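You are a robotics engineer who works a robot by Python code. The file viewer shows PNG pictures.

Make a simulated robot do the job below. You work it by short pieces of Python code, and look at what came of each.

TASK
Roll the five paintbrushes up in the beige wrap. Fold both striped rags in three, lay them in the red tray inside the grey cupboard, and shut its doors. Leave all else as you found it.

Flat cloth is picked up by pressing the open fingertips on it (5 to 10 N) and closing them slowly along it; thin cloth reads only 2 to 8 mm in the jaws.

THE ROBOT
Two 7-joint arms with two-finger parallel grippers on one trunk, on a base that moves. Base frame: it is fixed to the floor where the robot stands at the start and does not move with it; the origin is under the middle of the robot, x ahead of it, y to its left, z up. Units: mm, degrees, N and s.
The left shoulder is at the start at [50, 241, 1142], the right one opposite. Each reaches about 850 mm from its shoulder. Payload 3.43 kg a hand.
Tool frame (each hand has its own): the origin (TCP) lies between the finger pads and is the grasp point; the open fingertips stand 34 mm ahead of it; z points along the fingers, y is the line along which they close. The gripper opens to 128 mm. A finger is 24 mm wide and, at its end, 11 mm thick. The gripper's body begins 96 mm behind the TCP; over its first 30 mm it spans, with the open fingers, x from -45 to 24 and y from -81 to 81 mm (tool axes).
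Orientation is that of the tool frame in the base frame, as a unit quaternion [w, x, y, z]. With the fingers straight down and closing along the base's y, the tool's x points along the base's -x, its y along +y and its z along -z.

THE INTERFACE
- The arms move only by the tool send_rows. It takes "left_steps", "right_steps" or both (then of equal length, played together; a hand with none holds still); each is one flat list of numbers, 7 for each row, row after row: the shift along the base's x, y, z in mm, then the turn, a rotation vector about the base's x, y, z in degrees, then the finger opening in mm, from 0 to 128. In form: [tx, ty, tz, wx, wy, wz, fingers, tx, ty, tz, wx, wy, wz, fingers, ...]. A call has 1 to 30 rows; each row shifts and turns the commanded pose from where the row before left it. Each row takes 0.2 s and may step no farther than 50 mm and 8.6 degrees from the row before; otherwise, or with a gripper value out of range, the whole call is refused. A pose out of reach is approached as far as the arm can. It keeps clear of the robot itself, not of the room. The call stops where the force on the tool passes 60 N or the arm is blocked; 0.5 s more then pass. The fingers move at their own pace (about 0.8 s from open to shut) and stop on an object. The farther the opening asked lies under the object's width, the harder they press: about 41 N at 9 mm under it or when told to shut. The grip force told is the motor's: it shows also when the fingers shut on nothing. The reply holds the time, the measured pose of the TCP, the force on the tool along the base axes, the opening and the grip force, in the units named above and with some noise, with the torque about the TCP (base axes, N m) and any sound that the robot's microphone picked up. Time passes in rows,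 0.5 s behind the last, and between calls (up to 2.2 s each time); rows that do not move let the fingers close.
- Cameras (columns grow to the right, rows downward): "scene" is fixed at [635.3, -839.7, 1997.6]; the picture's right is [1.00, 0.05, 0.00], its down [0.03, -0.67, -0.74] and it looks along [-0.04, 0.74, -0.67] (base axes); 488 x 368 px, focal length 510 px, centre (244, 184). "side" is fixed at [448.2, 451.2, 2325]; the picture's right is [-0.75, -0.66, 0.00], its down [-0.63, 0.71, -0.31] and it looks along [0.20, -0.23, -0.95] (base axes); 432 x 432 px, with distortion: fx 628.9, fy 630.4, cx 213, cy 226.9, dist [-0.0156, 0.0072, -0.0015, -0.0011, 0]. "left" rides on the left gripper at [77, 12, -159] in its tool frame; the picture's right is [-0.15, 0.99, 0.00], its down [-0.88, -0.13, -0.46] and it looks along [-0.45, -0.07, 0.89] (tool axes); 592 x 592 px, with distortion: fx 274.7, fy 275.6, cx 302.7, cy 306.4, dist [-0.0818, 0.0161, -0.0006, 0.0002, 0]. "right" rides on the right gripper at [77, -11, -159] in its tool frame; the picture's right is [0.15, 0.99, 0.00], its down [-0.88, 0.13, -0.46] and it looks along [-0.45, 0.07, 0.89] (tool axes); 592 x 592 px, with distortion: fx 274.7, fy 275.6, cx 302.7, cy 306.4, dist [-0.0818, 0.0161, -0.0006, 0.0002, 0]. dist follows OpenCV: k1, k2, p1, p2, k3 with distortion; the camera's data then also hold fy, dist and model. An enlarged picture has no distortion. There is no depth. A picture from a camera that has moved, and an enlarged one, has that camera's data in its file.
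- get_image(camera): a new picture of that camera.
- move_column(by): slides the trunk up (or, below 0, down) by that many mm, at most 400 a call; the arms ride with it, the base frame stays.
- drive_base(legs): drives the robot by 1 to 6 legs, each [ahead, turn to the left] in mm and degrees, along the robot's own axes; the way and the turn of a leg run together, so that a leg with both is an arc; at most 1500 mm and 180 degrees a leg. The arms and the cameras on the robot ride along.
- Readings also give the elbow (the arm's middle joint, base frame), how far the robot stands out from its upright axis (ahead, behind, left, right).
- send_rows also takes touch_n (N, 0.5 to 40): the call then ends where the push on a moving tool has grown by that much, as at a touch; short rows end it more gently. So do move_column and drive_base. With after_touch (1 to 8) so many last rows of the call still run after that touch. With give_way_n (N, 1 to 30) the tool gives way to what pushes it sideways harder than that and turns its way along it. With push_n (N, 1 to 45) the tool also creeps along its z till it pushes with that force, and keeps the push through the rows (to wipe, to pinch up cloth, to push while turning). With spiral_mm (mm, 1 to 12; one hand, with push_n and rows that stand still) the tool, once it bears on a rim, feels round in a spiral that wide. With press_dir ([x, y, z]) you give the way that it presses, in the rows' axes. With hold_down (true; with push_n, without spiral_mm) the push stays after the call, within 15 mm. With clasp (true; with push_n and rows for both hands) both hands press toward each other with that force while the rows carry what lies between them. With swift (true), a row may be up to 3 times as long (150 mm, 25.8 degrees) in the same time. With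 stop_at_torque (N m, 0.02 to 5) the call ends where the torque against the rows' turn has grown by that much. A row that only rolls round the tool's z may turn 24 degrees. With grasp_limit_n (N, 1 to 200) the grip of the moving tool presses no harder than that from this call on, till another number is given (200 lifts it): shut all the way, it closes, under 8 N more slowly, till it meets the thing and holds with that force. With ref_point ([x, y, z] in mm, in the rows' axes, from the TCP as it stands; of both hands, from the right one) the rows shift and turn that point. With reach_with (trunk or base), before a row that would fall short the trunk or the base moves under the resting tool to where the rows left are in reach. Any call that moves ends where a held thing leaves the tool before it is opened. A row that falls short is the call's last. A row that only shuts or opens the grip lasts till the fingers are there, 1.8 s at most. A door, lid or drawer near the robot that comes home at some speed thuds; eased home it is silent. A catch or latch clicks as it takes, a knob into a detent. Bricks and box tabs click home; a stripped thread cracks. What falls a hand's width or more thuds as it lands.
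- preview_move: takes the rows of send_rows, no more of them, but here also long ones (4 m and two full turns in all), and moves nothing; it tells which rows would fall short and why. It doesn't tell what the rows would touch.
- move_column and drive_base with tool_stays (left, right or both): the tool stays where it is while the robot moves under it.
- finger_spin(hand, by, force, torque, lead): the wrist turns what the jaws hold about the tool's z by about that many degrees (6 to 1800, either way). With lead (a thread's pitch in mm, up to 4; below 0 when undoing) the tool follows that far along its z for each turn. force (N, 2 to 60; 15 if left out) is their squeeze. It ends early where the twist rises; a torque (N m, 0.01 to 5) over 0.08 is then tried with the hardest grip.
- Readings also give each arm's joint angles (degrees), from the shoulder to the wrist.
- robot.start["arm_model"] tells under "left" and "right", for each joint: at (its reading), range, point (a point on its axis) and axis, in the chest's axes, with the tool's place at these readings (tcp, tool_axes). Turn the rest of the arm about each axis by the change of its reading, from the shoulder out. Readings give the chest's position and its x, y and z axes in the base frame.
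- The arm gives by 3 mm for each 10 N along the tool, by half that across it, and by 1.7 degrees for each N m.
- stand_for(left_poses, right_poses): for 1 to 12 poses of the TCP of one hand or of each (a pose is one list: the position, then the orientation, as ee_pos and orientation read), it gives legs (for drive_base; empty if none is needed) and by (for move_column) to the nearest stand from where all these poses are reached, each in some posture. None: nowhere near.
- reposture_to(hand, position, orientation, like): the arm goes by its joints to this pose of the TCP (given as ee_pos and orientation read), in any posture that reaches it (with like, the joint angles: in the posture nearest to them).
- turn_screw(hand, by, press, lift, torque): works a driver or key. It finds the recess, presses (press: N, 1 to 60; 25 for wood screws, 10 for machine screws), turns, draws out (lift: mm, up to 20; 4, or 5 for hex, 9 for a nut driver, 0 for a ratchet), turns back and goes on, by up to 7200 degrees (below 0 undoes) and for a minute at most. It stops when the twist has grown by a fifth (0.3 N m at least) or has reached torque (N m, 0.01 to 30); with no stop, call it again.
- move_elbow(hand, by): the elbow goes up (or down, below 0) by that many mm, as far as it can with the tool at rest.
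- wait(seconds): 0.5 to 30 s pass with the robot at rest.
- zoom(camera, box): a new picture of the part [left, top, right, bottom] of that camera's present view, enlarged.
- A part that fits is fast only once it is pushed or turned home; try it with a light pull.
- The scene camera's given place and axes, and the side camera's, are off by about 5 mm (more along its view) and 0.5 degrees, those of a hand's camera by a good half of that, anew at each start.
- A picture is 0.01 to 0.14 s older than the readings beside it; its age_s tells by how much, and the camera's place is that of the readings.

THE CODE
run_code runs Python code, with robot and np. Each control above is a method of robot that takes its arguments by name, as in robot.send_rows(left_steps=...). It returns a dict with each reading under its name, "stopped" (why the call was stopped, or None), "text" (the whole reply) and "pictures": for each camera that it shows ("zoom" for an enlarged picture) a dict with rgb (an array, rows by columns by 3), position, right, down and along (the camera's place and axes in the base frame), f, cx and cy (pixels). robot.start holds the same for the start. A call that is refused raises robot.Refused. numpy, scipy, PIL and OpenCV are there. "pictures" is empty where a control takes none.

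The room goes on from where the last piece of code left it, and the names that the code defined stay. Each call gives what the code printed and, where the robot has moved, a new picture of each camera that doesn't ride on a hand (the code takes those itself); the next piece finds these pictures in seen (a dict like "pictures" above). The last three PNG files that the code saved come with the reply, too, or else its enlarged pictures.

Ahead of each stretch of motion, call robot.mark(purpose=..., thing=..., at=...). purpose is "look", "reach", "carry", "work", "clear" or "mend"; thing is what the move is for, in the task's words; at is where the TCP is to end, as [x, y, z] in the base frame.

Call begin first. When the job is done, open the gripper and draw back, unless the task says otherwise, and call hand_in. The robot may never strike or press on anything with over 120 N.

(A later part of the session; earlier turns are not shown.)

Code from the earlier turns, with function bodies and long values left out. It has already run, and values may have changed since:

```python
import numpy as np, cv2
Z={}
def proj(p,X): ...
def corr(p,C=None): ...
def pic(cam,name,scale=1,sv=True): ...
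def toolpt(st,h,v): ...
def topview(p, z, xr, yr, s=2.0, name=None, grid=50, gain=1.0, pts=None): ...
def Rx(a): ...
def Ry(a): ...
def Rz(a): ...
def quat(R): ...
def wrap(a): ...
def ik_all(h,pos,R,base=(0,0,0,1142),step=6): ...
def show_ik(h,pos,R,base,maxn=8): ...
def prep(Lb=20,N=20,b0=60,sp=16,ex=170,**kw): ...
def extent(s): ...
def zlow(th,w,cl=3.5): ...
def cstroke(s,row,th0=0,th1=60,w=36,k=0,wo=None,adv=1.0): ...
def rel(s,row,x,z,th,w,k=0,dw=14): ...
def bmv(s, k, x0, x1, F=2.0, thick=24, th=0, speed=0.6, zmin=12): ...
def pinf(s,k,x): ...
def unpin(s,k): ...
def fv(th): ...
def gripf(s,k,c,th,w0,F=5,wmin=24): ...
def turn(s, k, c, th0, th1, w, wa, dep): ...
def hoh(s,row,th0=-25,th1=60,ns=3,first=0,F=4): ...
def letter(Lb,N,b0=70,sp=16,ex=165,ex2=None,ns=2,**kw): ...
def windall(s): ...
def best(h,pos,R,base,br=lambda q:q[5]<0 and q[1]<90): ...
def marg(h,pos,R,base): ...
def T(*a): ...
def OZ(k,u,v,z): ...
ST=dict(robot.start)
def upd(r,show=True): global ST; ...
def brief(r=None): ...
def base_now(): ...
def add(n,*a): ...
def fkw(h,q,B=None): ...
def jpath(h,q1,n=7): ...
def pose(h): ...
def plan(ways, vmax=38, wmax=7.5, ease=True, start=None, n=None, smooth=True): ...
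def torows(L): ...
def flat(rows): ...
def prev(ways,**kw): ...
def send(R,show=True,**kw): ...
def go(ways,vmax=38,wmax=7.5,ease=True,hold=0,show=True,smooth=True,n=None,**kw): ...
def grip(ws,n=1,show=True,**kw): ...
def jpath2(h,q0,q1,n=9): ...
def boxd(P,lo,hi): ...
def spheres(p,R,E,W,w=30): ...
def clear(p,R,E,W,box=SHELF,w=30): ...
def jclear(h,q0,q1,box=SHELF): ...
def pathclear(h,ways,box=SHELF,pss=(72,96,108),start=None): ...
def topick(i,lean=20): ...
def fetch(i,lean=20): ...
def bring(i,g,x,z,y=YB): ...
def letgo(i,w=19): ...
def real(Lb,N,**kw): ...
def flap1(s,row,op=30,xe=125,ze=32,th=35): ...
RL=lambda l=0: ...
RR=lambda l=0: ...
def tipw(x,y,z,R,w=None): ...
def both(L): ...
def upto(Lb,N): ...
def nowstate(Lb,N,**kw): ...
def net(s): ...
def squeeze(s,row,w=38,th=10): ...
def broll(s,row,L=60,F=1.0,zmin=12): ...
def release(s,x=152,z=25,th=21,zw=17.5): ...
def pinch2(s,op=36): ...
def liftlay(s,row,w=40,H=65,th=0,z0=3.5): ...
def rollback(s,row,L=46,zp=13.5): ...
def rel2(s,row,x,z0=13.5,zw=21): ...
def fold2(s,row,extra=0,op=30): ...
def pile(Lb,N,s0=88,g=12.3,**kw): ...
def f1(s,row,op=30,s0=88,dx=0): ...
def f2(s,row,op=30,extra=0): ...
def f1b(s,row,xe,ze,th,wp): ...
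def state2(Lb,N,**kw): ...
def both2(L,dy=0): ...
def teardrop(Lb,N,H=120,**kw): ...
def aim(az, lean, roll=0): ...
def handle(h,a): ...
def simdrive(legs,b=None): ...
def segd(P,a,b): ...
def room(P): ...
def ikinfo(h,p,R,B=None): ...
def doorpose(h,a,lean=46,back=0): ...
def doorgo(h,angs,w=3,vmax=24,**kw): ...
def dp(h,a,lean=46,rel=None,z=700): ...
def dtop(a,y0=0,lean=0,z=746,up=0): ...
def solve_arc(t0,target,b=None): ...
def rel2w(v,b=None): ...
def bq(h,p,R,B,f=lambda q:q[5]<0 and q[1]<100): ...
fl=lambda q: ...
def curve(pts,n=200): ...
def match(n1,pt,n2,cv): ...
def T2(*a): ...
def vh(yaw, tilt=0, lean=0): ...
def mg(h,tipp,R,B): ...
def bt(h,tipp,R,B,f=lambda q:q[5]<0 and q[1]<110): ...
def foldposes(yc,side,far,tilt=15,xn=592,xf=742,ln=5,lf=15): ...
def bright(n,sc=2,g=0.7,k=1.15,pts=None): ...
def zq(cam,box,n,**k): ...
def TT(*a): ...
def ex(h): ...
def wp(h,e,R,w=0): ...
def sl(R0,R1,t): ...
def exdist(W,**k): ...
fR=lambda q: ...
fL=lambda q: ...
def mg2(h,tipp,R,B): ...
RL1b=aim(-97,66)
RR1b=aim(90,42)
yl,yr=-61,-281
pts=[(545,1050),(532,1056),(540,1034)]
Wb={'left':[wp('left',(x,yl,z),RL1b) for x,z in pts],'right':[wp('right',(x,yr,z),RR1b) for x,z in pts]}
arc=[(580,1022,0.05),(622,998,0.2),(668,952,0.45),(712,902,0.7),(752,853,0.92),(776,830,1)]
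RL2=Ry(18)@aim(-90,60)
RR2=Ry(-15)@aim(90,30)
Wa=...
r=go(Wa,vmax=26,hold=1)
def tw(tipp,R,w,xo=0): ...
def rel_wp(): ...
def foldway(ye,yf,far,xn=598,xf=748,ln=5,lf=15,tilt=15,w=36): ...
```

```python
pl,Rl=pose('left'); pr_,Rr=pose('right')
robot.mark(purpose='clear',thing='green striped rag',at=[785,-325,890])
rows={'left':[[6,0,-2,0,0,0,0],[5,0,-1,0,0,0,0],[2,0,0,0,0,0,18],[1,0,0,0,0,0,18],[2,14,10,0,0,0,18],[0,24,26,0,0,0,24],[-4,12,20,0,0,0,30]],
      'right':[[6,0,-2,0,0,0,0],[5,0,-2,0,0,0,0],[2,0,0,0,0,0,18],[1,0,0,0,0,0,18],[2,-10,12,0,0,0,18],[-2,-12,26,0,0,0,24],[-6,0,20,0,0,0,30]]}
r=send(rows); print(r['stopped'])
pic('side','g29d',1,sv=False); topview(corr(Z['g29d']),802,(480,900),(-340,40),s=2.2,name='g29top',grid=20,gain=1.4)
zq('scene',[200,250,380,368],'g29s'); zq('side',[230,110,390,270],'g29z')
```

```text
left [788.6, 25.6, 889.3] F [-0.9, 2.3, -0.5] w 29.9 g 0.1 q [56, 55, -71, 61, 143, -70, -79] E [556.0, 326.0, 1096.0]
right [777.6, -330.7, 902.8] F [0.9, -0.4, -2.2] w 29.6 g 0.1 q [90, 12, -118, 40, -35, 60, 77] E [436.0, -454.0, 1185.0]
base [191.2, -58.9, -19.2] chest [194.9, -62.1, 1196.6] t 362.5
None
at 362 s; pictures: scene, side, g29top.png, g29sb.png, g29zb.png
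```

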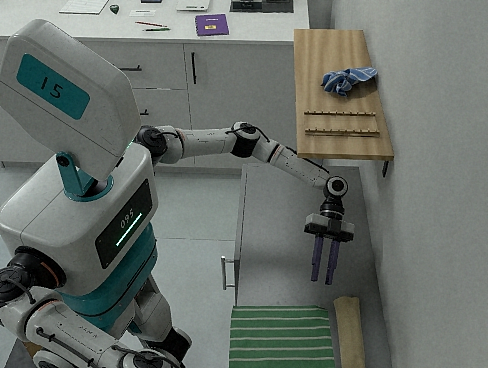

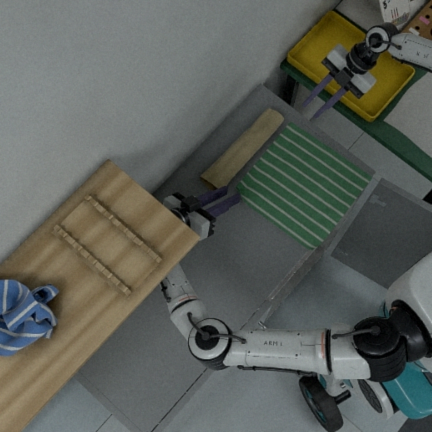

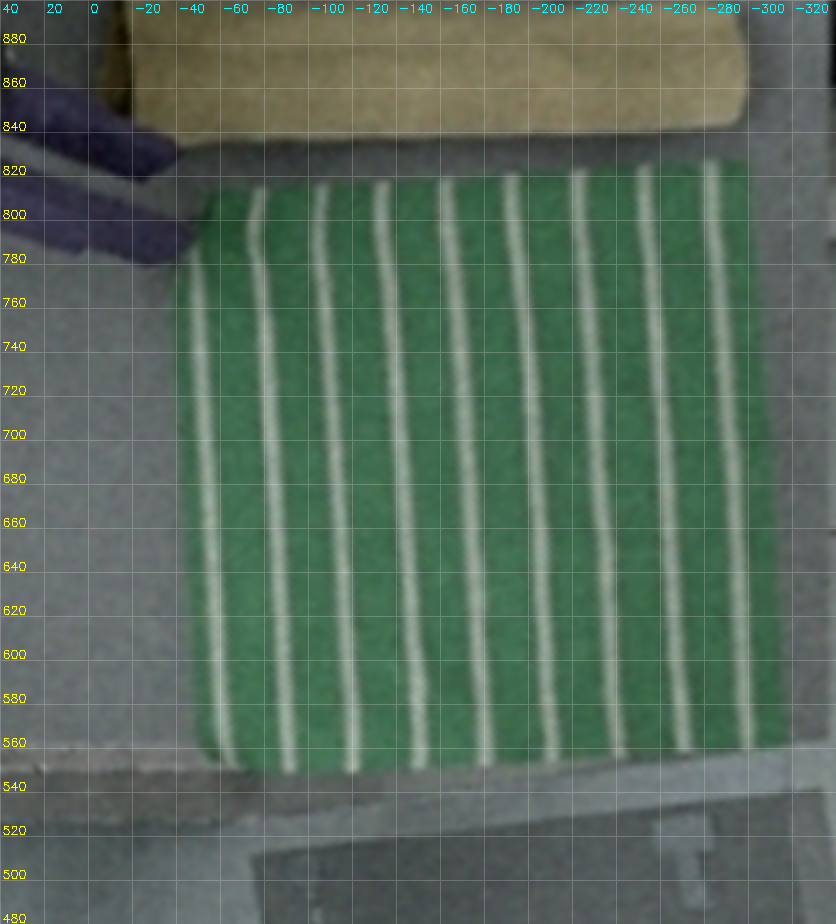

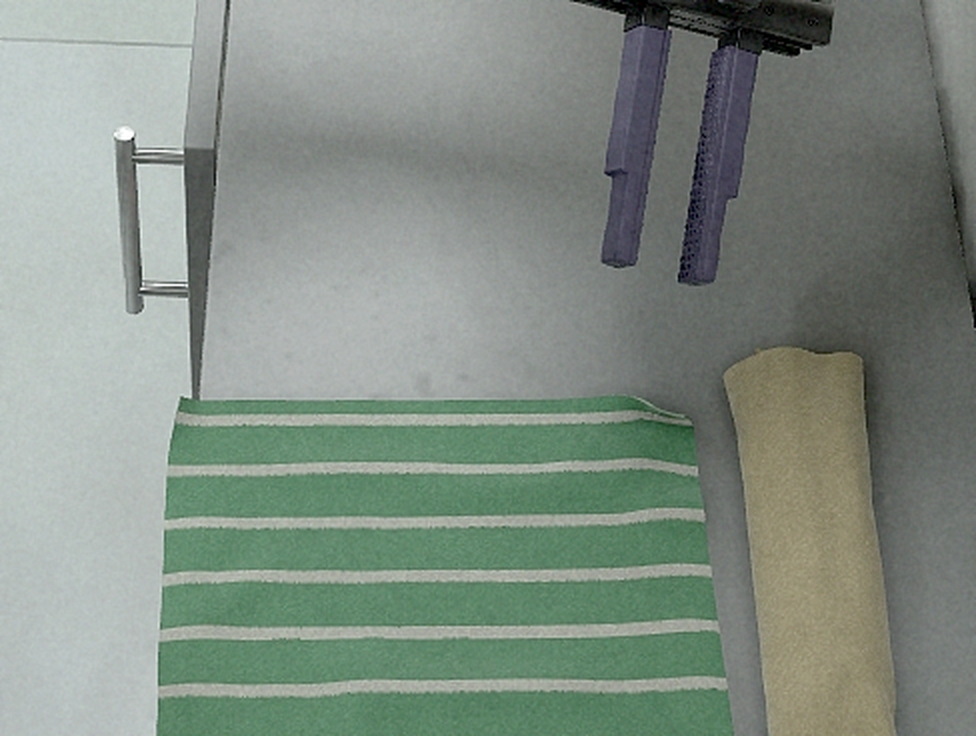

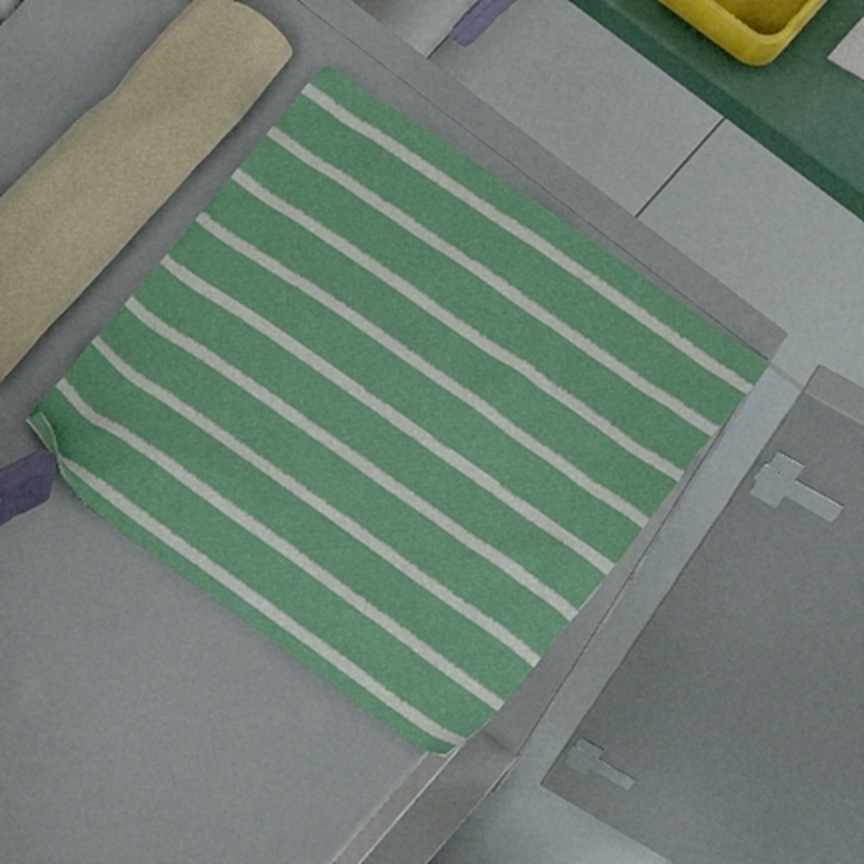

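```python
import io,contextlib,re
def toB(W,Bn):
    b=base_now(); Q=Rz(b[2]-Bn[2]); o={}
    for h,L in W.items():
        o[h]=[(Q@(np.array(p,float)-[Bn[0],Bn[1],0])+[b[0],b[1],b[3]-Bn[3]],Q@R,w) for p,R,w in L]
    return o
def prevs(W,Bn=None,**k):
    s=io.StringIO()
    with contextlib.redirect_stdout(s): prev(W if Bn is None else toB(W,Bn),**k)
    t=s.getvalue().strip()
    return re.sub(r'; (another posture|the last pose|no clear|with reach_with|it does)[^)]*','',t)
def both(yc,far='right',xn=573,xf=742,ln=3,lf=10,tilt=15,first=-1,w=36):
    near='left' if far=='right' else 'right'; yawf=-179.9 if far=='left' else 179.9
    W={far:[],near:[]}
    for s in (first,-first):
        ye=yc+s*117; yf=yc-s*28
        for y,z,t in [(ye,850,0),(ye,803,0),(ye-s*45,870,-s*tilt*0.3),(yf,825,-s*tilt),(yf-s*15,870,-s*tilt*0.6)]:
            W[far].append(tw((xf,y,z),vh(yawf,t,lf),w)); W[near].append(tw((xn,y,z),vh(0,t,ln),w))
    return W
pre={'left':[tw((680,-20,900),vh(-45,25,5),36),tw((600,-180,810),vh(0,0,3),36)],'right':[tw((780,-320,890),vh(135,-10,15),36),tw((770,-310,880),vh(179,0,12),36)]}
for Bn in [(191,-59,-19.2,1197),(191,-59,-15,1197),(191,-59,-12,1197),(191,-59,-15,1140),(191,-59,-12,1140),(225,-62,-15,1197),(225,-62,-15,1140)]:
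    Wf=both(-178); print(Bn,prevs({h:pre[h]+Wf[h] for h in pre},Bn))
```

```text
(191, -59, -19.2, 1197) preview 36 rows: right hand would fall short: row 12, 13, 14, 15 (row 12: the arm would meet the robot's body; short by 25.0 mm and 2.0 degrees)
(191, -59, -15, 1197) preview 35 rows: right hand would fall short: row 14 (row 14: the arm would meet the robot's body; short by 30.0 mm and 2.0 degrees)
(191, -59, -12, 1197) preview 35 rows: every row is in reach
(191, -59, -15, 1140) preview 35 rows: every row is in reach
(191, -59, -12, 1140) preview 35 rows: every row is in reach
(225, -62, -15, 1197) preview 35 rows: every row is in reach
(225, -62, -15, 1140) preview 35 rows: every row is in reach
at 362 s; pictures: scene, side
```

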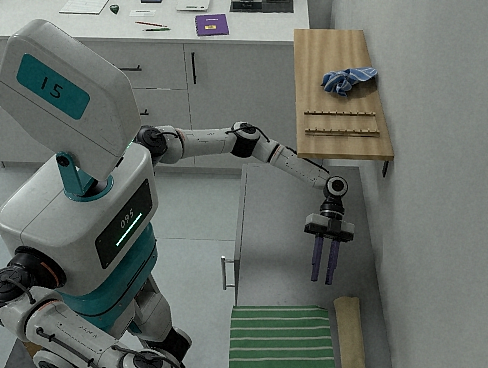

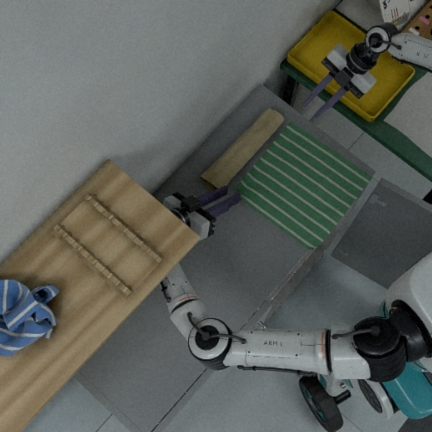

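```python
for hd in (-13.5,-10.5,-9):
    Wf=both(-178); print(hd,prevs({h:pre[h]+Wf[h] for h in pre},(191,-59,hd,1197)))
robot.mark(purpose='reach',thing='green striped rag',at=[600,-180,836])
r=robot.drive_base(legs=[[0,7.5]]); upd(r)
```

```text
-13.5 preview 35 rows: every row is in reach
-10.5 preview 35 rows: left hand would fall short: row 9 (row 9: the arm would meet the robot's body; short by 15.0 mm and 0.0 degrees)
-9 preview 35 rows: left hand would fall short: row 9 (row 9: the arm would meet the robot's body; short by 44.0 mm and 0.0 degrees)
left [773.8, 98.7, 889.6] F [-0.9, 1.6, 0.3] w 29.9 g 0.0 q [56, 55, -71, 61, 143, -70, -79] E [505.0, 367.0, 1095.0]
right [806.1, -255.1, 902.6] F [0.6, 0.0, -1.3] w 29.6 g 0.1 q [90, 12, -118, 40, -35, 60, 77] E [484.0, -420.0, 1185.0]
base [191.8, -61.1, -11.8] chest [194.8, -62.7, 1196.7] t 363.5
at 364 s; pictures: scene, side
```

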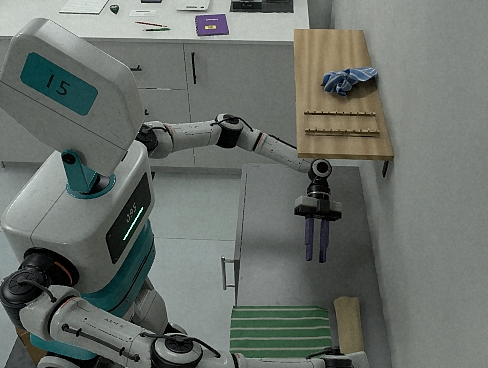

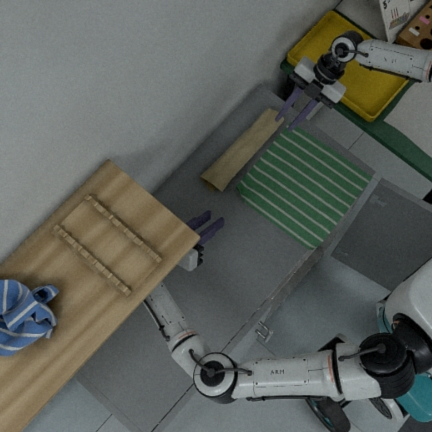

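```python
W={'left':[tw((700,10,868),vh(-70,48,3),32),tw((630,-100,860),vh(-30,20,3),36),tw((614,-178,812),vh(3.5,0,0),36)],
   'right':[tw((805,-240,875),vh(115,-22,15),32),tw((790,-200,880),vh(150,-10,12),36),tw((780,-150,870),vh(179.9,0,8),36)]}
print(prevs(W), pathclear('left',W['left']))
robot.mark(purpose='reach',thing='green striped rag',at=[614,-178,838])
r=go(W); print(r['stopped'])
pic('left','g30l',1.3); pic('right','g30r',1.3)
```

```text
preview 16 rows: every row is in reach 31.21598542550109
left [613.7, -177.8, 845.6] F [-1.6, 0.6, 1.1] w 36.0 g 0.0 q [78, 7, -96, 83, 79, -82, 93] E [593.0, 117.0, 1130.0]
right [774.9, -149.3, 903.7] F [1.3, -1.0, -0.3] w 35.7 g 0.1 q [98, -9, -124, 48, -65, 64, 39] E [503.0, -308.0, 1227.0]
base [191.8, -61.0, -11.8] chest [194.8, -62.1, 1196.4] t 367.2
None
at 367 s; pictures: scene, side, g30l.png, g30r.png
```

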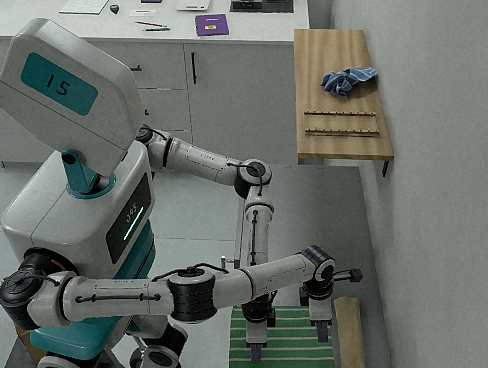

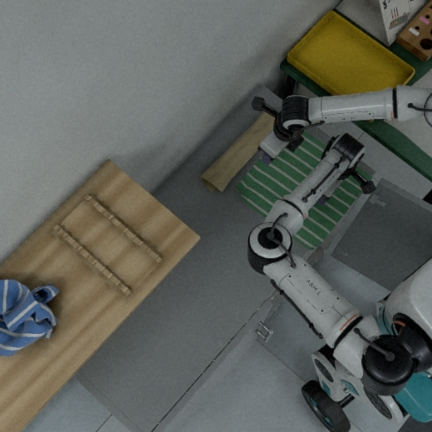

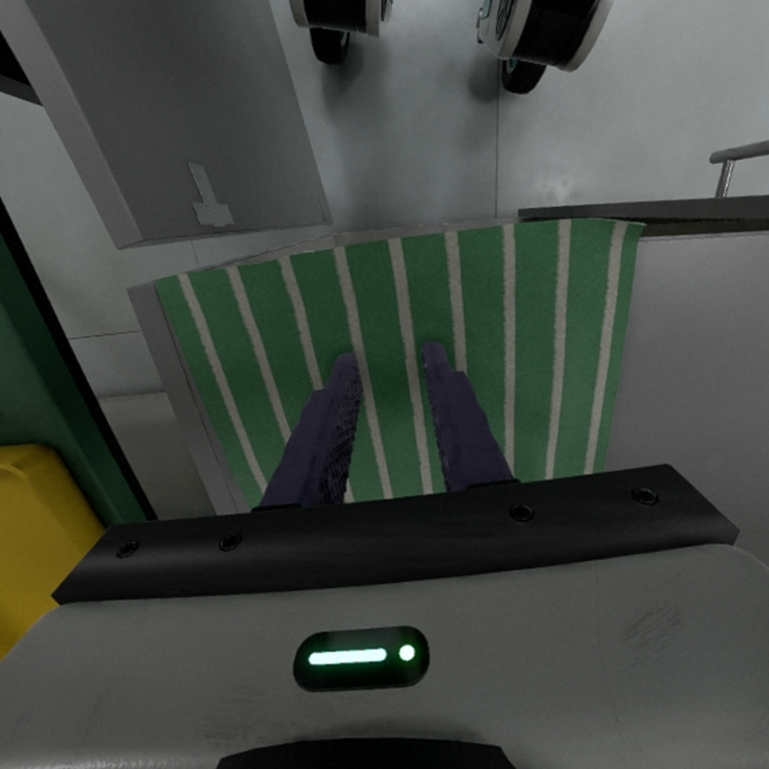

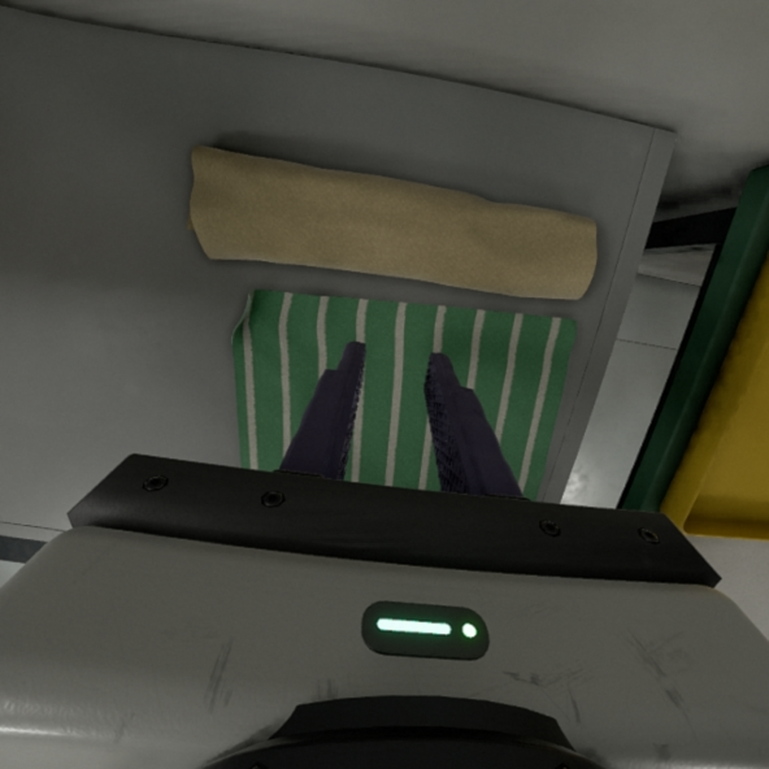

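```python
def ozs(n,pts,z=803,s=1.3): return [np.round(OZ(n,u/s,v/s,z)[:2],1).tolist() for u,v in pts]
print('near edge',ozs('g30l',[(156,281),(232,265),(338,246),(450,231),(565,219),(643,224)]))
print('left edge',ozs('g30l',[(637,270),(622,360),(606,468)]),'right edge',ozs('g30l',[(185,352),(215,430),(245,500)]))
print('table corner',ozs('g30l',[(128,288),(769,231)],801))
print('far edge',ozs('g30r',[(253,290),(402,302),(575,321)]),'left',ozs('g30r',[(233,345),(241,465)]),'right',ozs('g30r',[(566,390),(543,495)]))
```

```text
near edge [[552.3, -304.0], [549.0, -258.5], [545.6, -200.2], [543.5, -141.9], [541.7, -82.3], [546.3, -39.7]]
left edge [[569.8, -38.5], [623.0, -37.0], [706.7, -31.1]] right edge [[594.3, -301.3], [649.5, -300.0], [711.5, -297.3]]
table corner [[554.2, -323.4], [553.4, 36.2]]
far edge [[807.1, -41.5], [813.4, -150.1], [819.7, -282.4]] left [[764.6, -27.4], [661.8, -34.1]] right [[765.6, -291.4], [667.5, -300.8]]
at 367 s; pictures: none, as the robot has not moved
```

```python
robot.mark(purpose='work',thing='green striped rag',at=[590,-185,837])
r=go({'left':[tw((614,-178,804.2),vh(3.5,0,0),36)]},vmax=10,show=False)
rows=[[0,0,0,0,0,0,36]]+[[-6,-1.75,0,0,0,-0.68,36]]*4
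r=send({'left':rows},push_n=5); print(r['stopped'])
pic('left','g31l',1.3); pic('right','g31r',1.3)
```

```text
left [590.0, -185.0, 835.2] F [-1.1, 1.2, 4.2] w 36.0 g 0.1 q [77, 6, -97, 86, 77, -81, 95] E [590.0, 112.0, 1122.1]
right [775.2, -149.7, 903.9] F [1.1, -1.2, -0.6] w 35.7 g 0.1 q [98, -9, -124, 48, -65, 64, 39] E [503.0, -308.0, 1227.0]
base [191.7, -61.0, -11.8] chest [194.5, -62.1, 1196.4] t 370.0
None
at 370 s; pictures: scene, side, g31l.png, g31r.png
```

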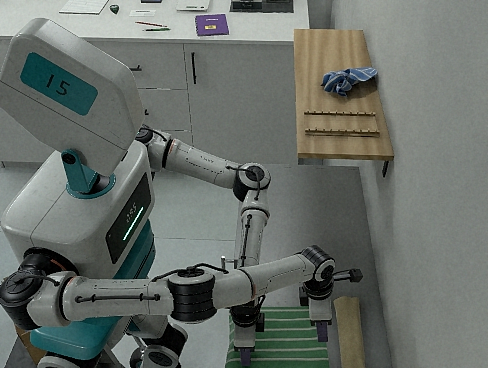

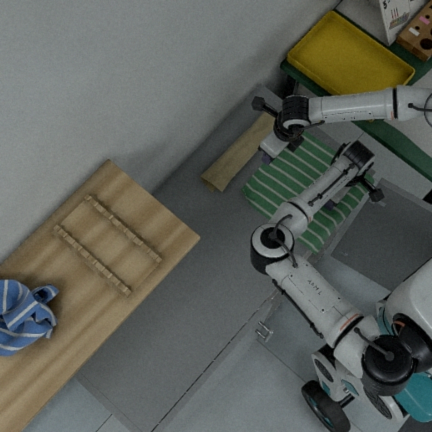

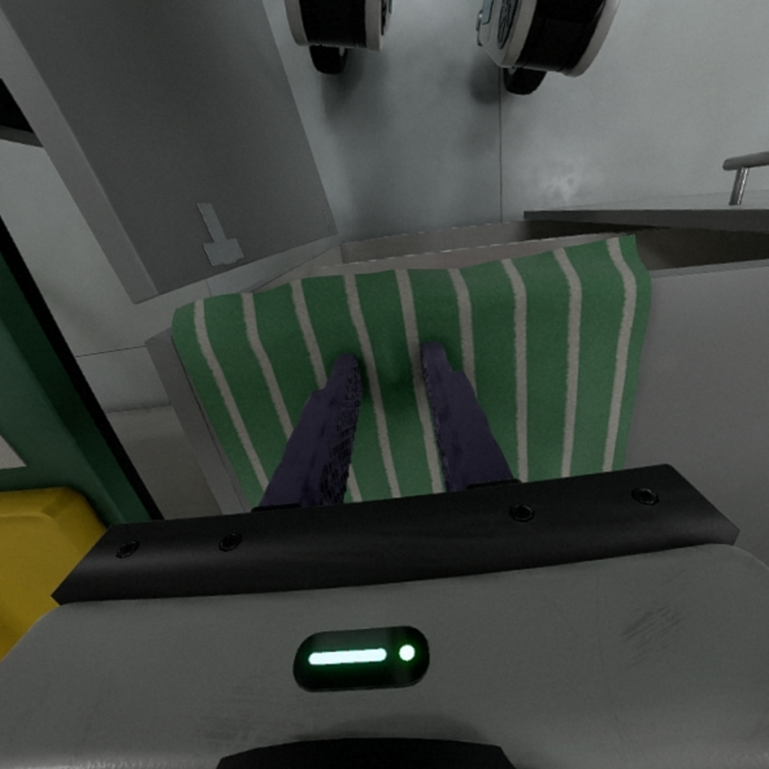

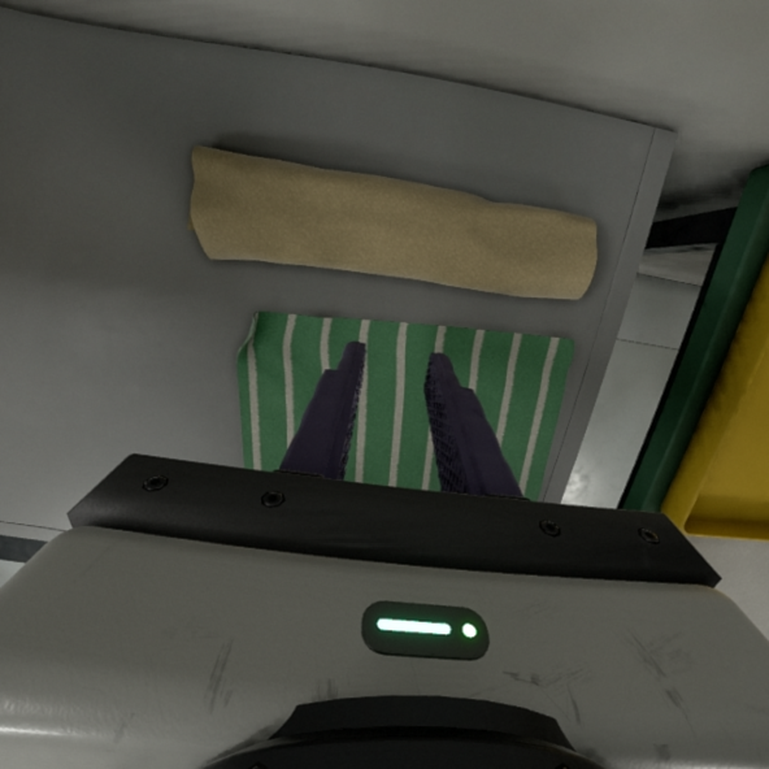

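```python
print('left edge',ozs('g31l',[(650,290),(640,370),(626,465)]),'right edge',ozs('g31l',[(175,345),(210,425),(245,503)]))
print('far edge',ozs('g31r',[(257,312),(402,323),(573,340)]),'left',ozs('g31r',[(238,370),(244,465)]),'right',ozs('g31r',[(564,400),(543,495)]))
```

```text
left edge [[560.7, -42.7], [607.6, -39.8], [679.0, -35.1]] right edge [[558.6, -305.2], [612.1, -304.0], [678.4, -303.1]]
far edge [[792.4, -45.3], [798.9, -152.7], [805.8, -285.6]] left [[746.1, -31.6], [662.8, -36.7]] right [[757.5, -292.6], [667.8, -300.9]]
at 370 s; pictures: none, as the robot has not moved
```

```python
r=send({'left':[[-4.5,-1,0,0,0,0,36]]*2},push_n=6,show=False); print(r['stopped'])
pic('left','g32l',1.3,sv=False); pic('right','g32r',1.3,sv=False)
def edge_pts(n,side,xs,y0,y1,z=803,col='g'):
    # scan the rectified picture for the rag's side edge
    c=corr(Z[n]); im=Z[n]['rgb'].astype(float); out=[]
    from scipy.ndimage import map_coordinates
    for x in xs:
        ys=np.arange(y0,y1,0.25*np.sign(y1-y0)); uv=proj(c,np.c_[np.full_like(ys,x),ys,np.full_like(ys,z)])
        v=np.array([map_coordinates(im[...,k],[uv[:,1],uv[:,0]],order=1) for k in range(3)]).T
        s=(v[:,1]-v[:,0])/(v.sum(1)+1) if col=='g' else (v[:,2]-v[:,0])/(v.sum(1)+1)
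        i=np.argmax(s>0.06); out.append(round(float(ys[i]),1) if s[i]>0.06 else None)
    return out
print('left',edge_pts('g32l',1,[565,590,620,650],-10,-70),edge_pts('g32r',1,[660,690,720,745],-10,-70))
print('right',edge_pts('g32l',1,[565,590,620,650],-322,-270),edge_pts('g32r',1,[670,700,730,760],-322,-270))
topview(corr(Z['g32r']),803,(640,860),(-340,0),s=2.5,name='g32top',grid=20,gain=1.4)
```

```text
None
left [-41.5, -43.2, -41.5, -40.8] [-39.2, -37.2, -35.2, -32.8]
right [-306.8, -305.8, -304.5, -302.8] [-298.2, -295.5, -294.0, -291.8]
at 371 s; pictures: scene, side, g32top.png
```

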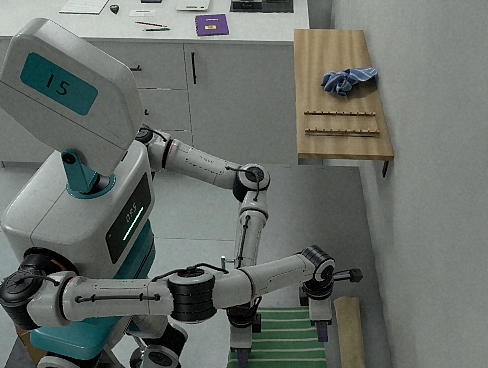

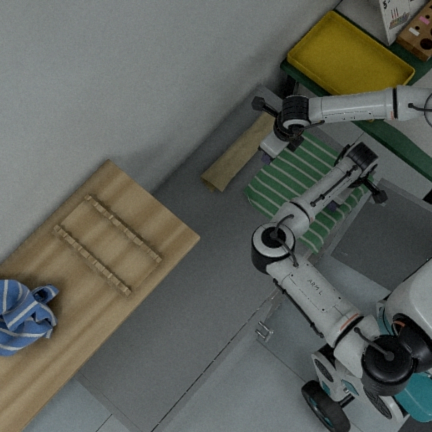

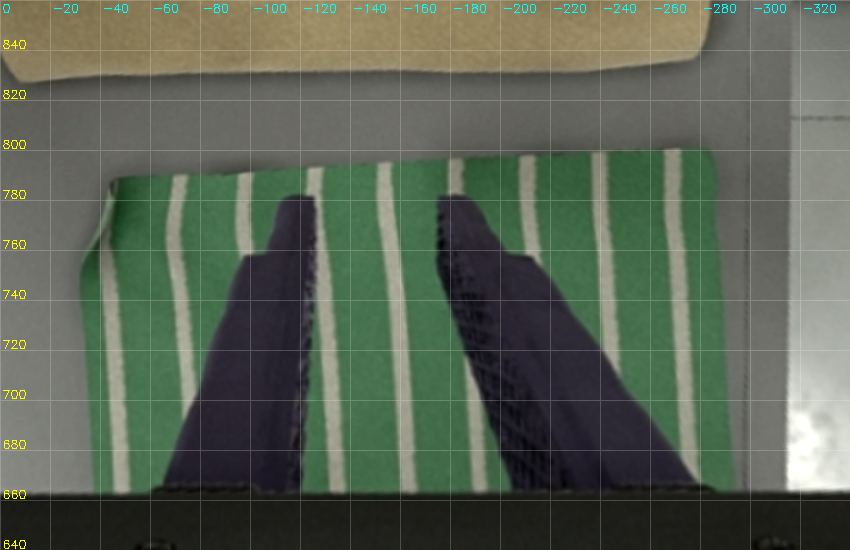

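```python
RN=vh(3,0,2); RF=vh(183,0,9)
W={'left':[tw((580,-170,822),RN,36),tw((576,-90,824),RN,36),tw((575,-64,809),RN,36,xo=2)],
   'right':[tw((772,-130,862),RF,36),tw((748,-70,830),RF,36),tw((741,-55,809),RF,36,xo=-6)]}
print(prevs(W))
robot.mark(purpose='reach',thing='green striped rag (left edge)',at=[575,-64,838])
r=go(W,vmax=32); print(r['stopped'])
zq('left',[220,190,400,370],'g33l',sc=1.2); zq('right',[220,190,400,370],'g33r',sc=1.2)
print(edge_pts('g33l',1,[560,568],-25,-70),edge_pts('g33r',1,[748,756],-15,-70))
print(toolpt(ST,'left',np.array([0,18,34.])),toolpt(ST,'right',np.array([0,-18,34.])))
```

```text
preview 5 rows: every row is in reach
left [574.5, -63.3, 840.6] F [-1.8, 0.4, 1.4] w 36.0 g 0.0 q [78, 28, -100, 112, 72, -80, 101] E [590.0, 233.0, 1133.0]
right [741.6, -54.2, 843.7] F [0.9, -0.7, 1.5] w 35.7 g 0.0 q [78, -17, -96, 42, -104, 74, 47] E [494.0, -260.0, 1132.0]
base [191.8, -61.0, -11.8] chest [194.9, -62.0, 1196.2] t 373.5
None
[-43.5, -46.0] [-36.0, -38.8]
[574.8 -45.6 806.5] [746.  -36.4 809.9]
at 373 s; pictures: scene, side, g33lb.png, g33rb.png
```

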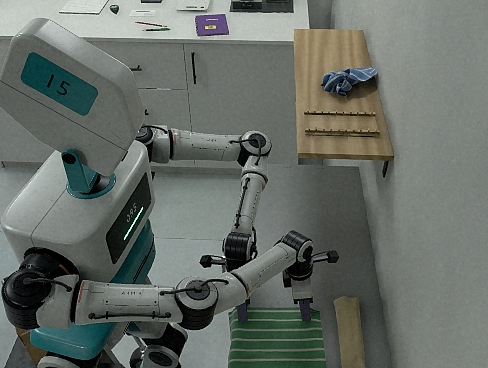

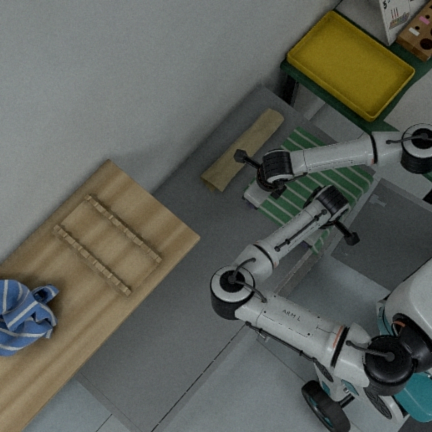

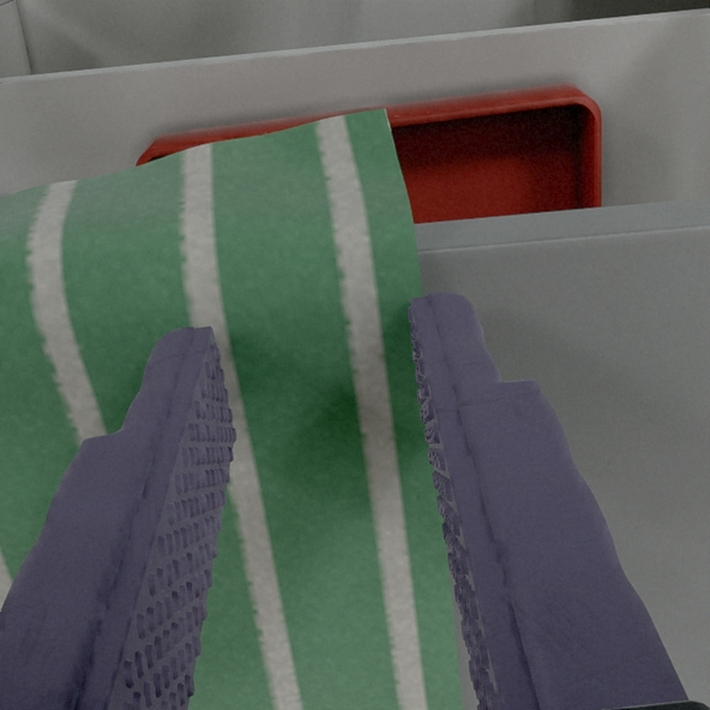

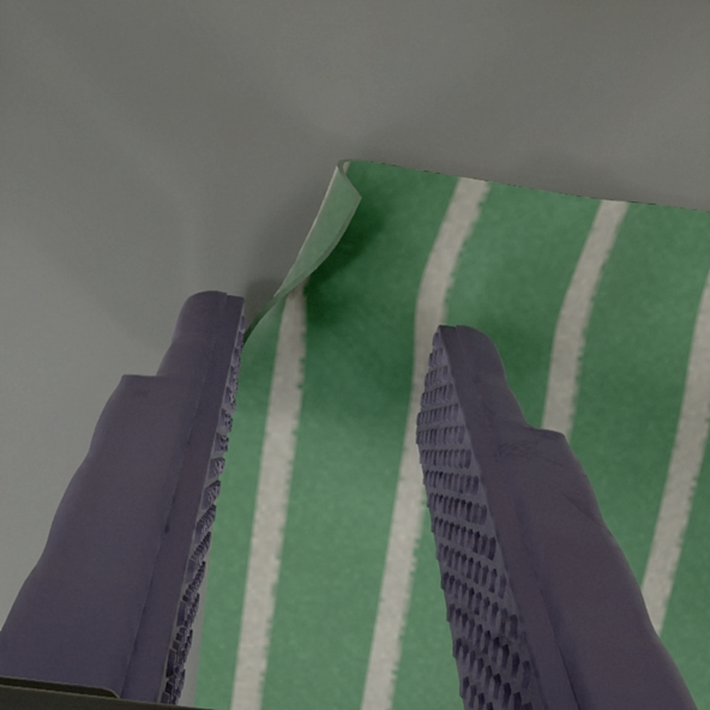

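```python
def pinch(s,w0=36,dz=(0,0),dy=(0,0),push=7):
    # s: +1 edge on the +y side
    ws=[31,26,21,16,11,5,0,0]; R_={}
    send({'left':[[0,dy[0],dz[0],0,0,0,w0]],'right':[[0,dy[1],dz[1],0,0,0,w0]]},show=False)
    rows=[[0,0,0,0,0,0,w0]]*2; pw=w0
    for w in ws:
        ww=max(w,2); rows.append([0,-s*(pw-ww)/2,0,0,0,0,w]); pw=ww
    return send({'left':rows,'right':rows},push_n=push,press_dir=[0,0,-1])
robot.mark(purpose='work',thing='green striped rag (left edge)',at=[575,-82,836])
r=pinch(1,dz=(-2.5,-5),dy=(-1.5,-1)); print(r['stopped'])
zq('left',[220,190,400,370],'g34l',sc=1.2); zq('right',[220,190,400,370],'g34r',sc=1.2); zq('scene',[200,280,360,368],'g34s')
```

```text
left [574.9, -82.1, 835.6] F [-1.6, 3.2, 7.6] w 2.0 g 41.0 q [77, 24, -99, 108, 72, -80, 101] E [592.0, 213.0, 1128.0]
right [741.3, -70.1, 837.8] F [0.1, 2.3, 7.4] w 2.0 g 41.3 q [77, -13, -96, 46, -104, 73, 47] E [496.0, -279.0, 1129.0]
base [191.7, -61.0, -11.8] chest [193.7, -61.9, 1196.3] t 376.3
None
at 376 s; pictures: scene, side, g34lb.png, g34rb.png, g34sb.png
```

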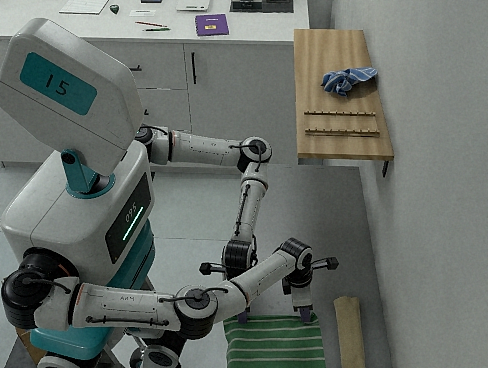

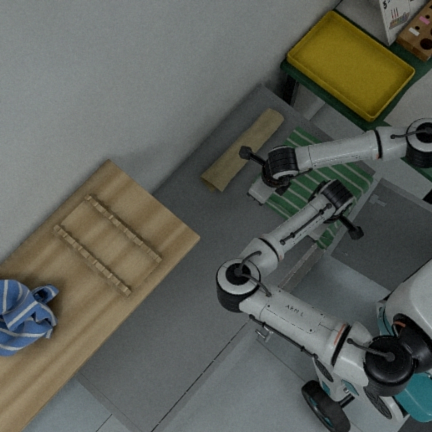

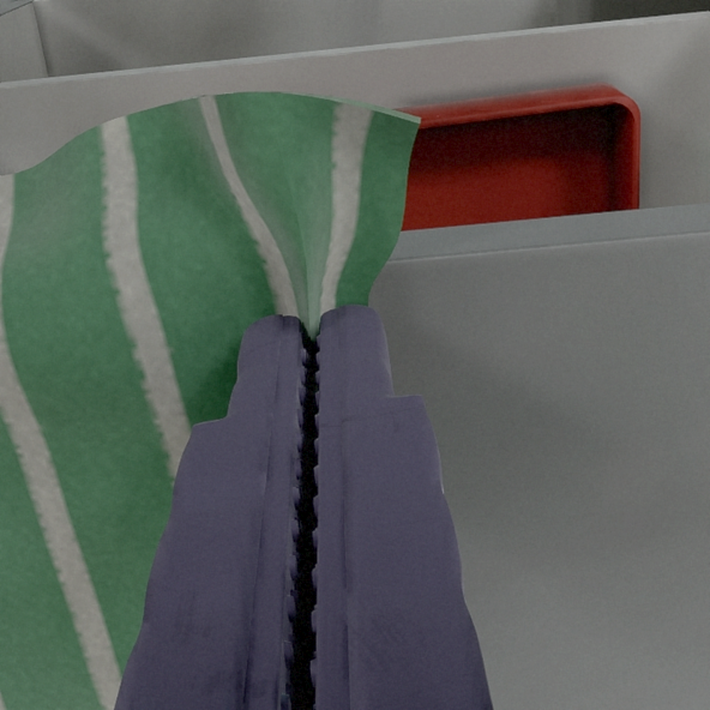

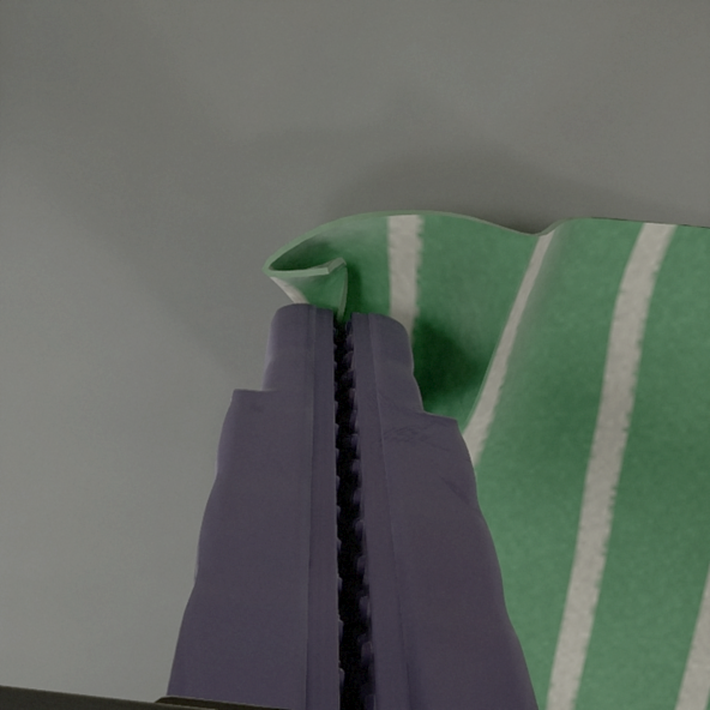

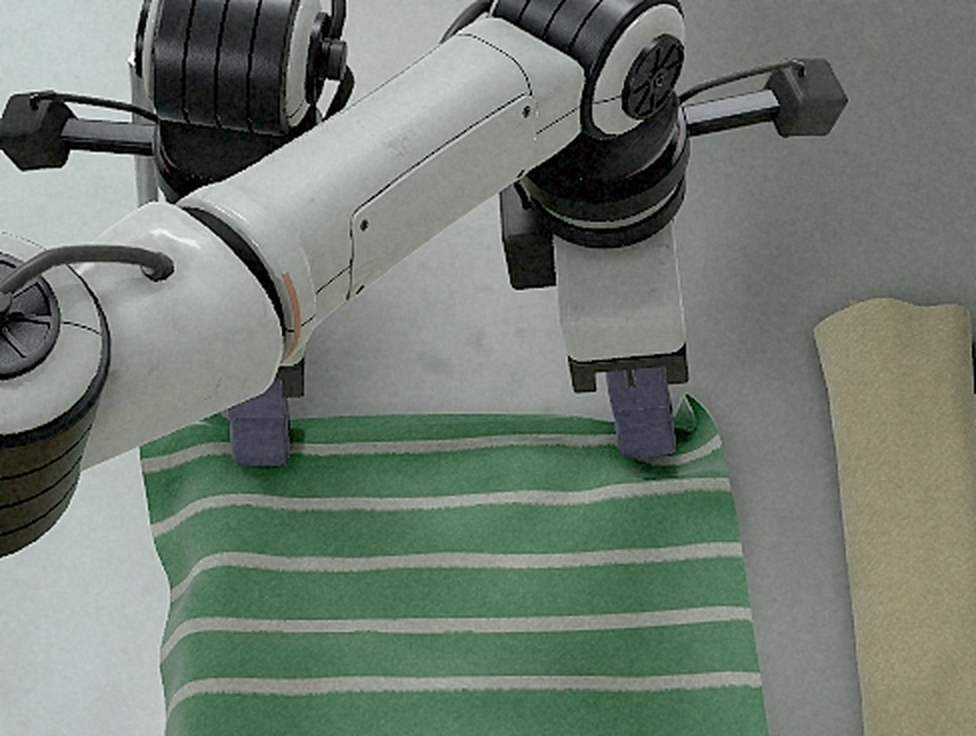

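```python
def foldarc(y0,y1,x,tilt=20,H=46,zend=816,yaw=3,ln=2,lf=9,far='right',dx=(0,0)):
    near='left' if far=='right' else 'right'; s=np.sign(y0[0]-y1[0]); W={near:[],far:[]}
    for f,z,t in [(0.06,802+H*0.5,0.05),(0.3,802+H*0.92,0.3),(0.6,802+H,0.6),(0.87,(802+H*0.7+zend)/2+4,0.88),(1,zend,1)]:
        W[near].append(tw((x[0]+dx[0]*f,y0[0]+(y1[0]-y0[0])*f,z),vh(yaw,-s*tilt*t,ln),0))
        W[far].append(tw((x[1]+dx[1]*f,y0[1]+(y1[1]-y0[1])*f,z+2),vh(yaw+180,-s*tilt*t,lf),0))
    return W
tl=toolpt(ST,'left',np.array([0,0,34.])); tr=toolpt(ST,'right',np.array([0,0,34.])); print(tl,tr)
W=foldarc((tl[1],tr[1]),(-168,-168),(tl[0],tr[0]),dx=(4,4))
print(prevs(W))
robot.mark(purpose='work',thing='green striped rag (first fold)',at=[579,-180,848])
r=go(W,vmax=18,hold=1); print(r['stopped'])
pic('left','g35l',1.3); pic('right','g35r',1.3); zq('scene',[200,280,360,368],'g35s')
```

```text
[575.9 -82.1 801.6] [746.7 -70.1 804.2]
preview 5 rows: every row is in reach
left [578.6, -179.8, 845.3] F [-0.5, -0.4, 0.4] w 2.0 g 41.3 q [78, -9, -101, 70, 81, -98, 96] E [568.0, 34.0, 1132.0]
right [745.8, -181.6, 845.7] F [0.7, 0.2, 0.5] w 2.0 g 40.4 q [73, 16, -86, 66, -94, 64, 34] E [465.0, -431.0, 1107.0]
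base [191.8, -61.0, -11.8] chest [194.8, -62.1, 1196.3] t 378.8
None
at 379 s; pictures: scene, side, g35l.png, g35r.png, g35sb.png
```

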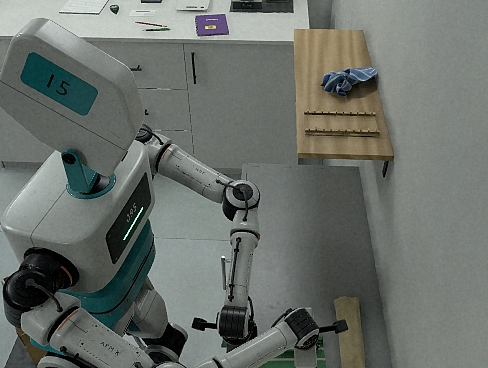

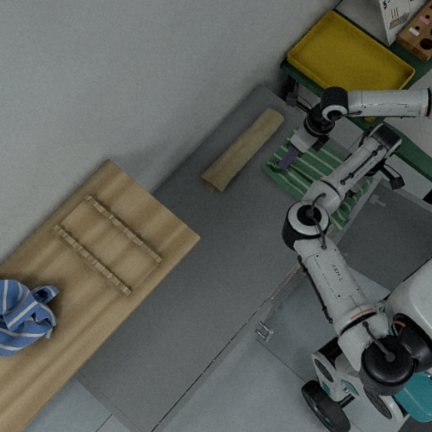

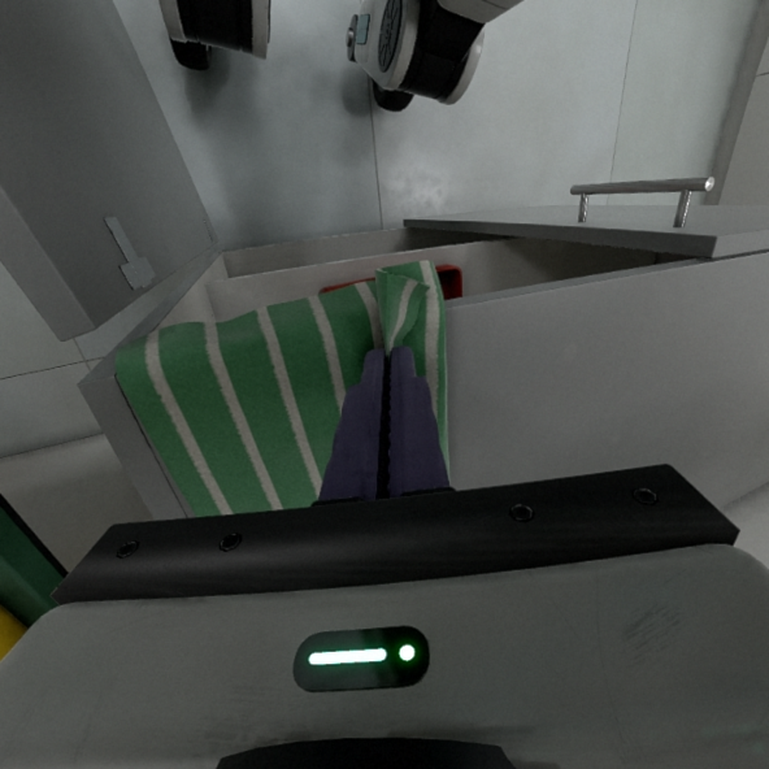

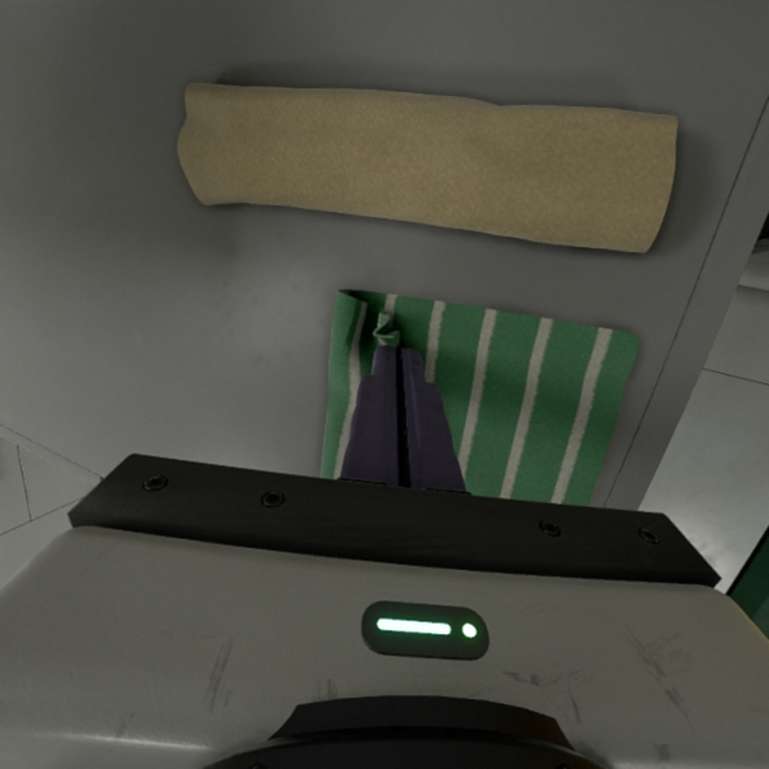

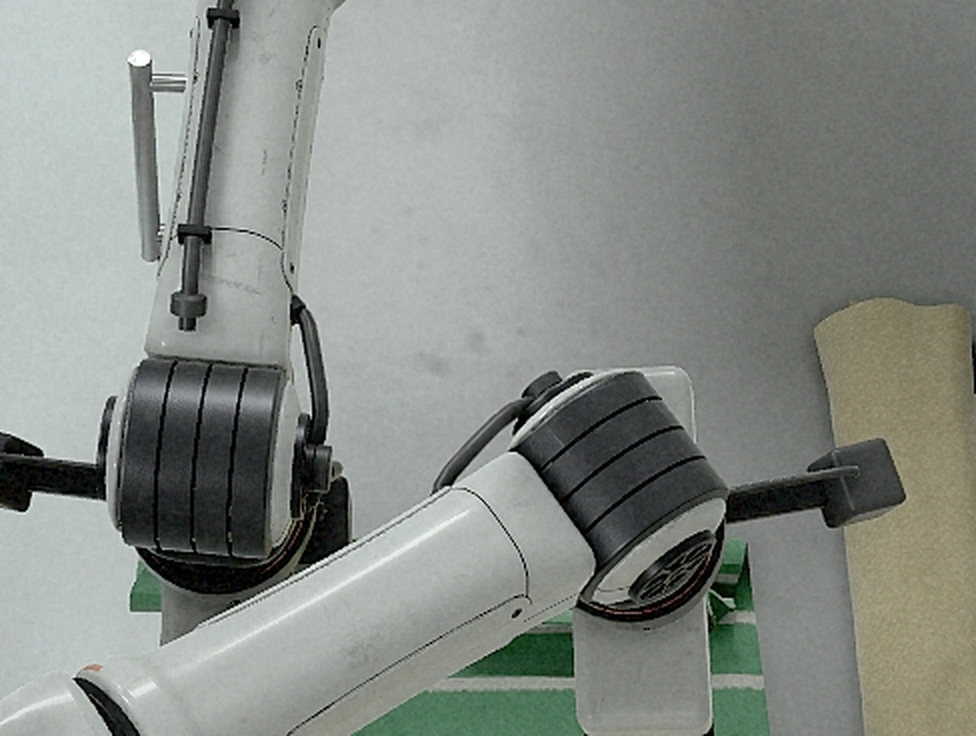

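```python
zq('left',[240,170,380,310],'g36l',sc=1.4); zq('right',[230,190,370,330],'g36r',sc=1.4)
print('crease',edge_pts('g35l',1,[570,600,630],-90,-160,z=807),edge_pts('g35r',1,[690,720,750,775],-90,-160,z=807))
print('right',edge_pts('g35l',1,[565,590,620,650],-322,-270),edge_pts('g35r',1,[690,730,760,785],-322,-270))
zq('side',[255,115,385,245],'g36d')
```

```text
crease [-131.0, -131.5, -132.0] [-127.8, -126.5, -123.2, -121.8]
right [-306.2, -305.0, -304.2, -302.5] [None, -294.5, -291.8, -290.5]
at 379 s; pictures: g36lb.png, g36rb.png, g36db.png
```

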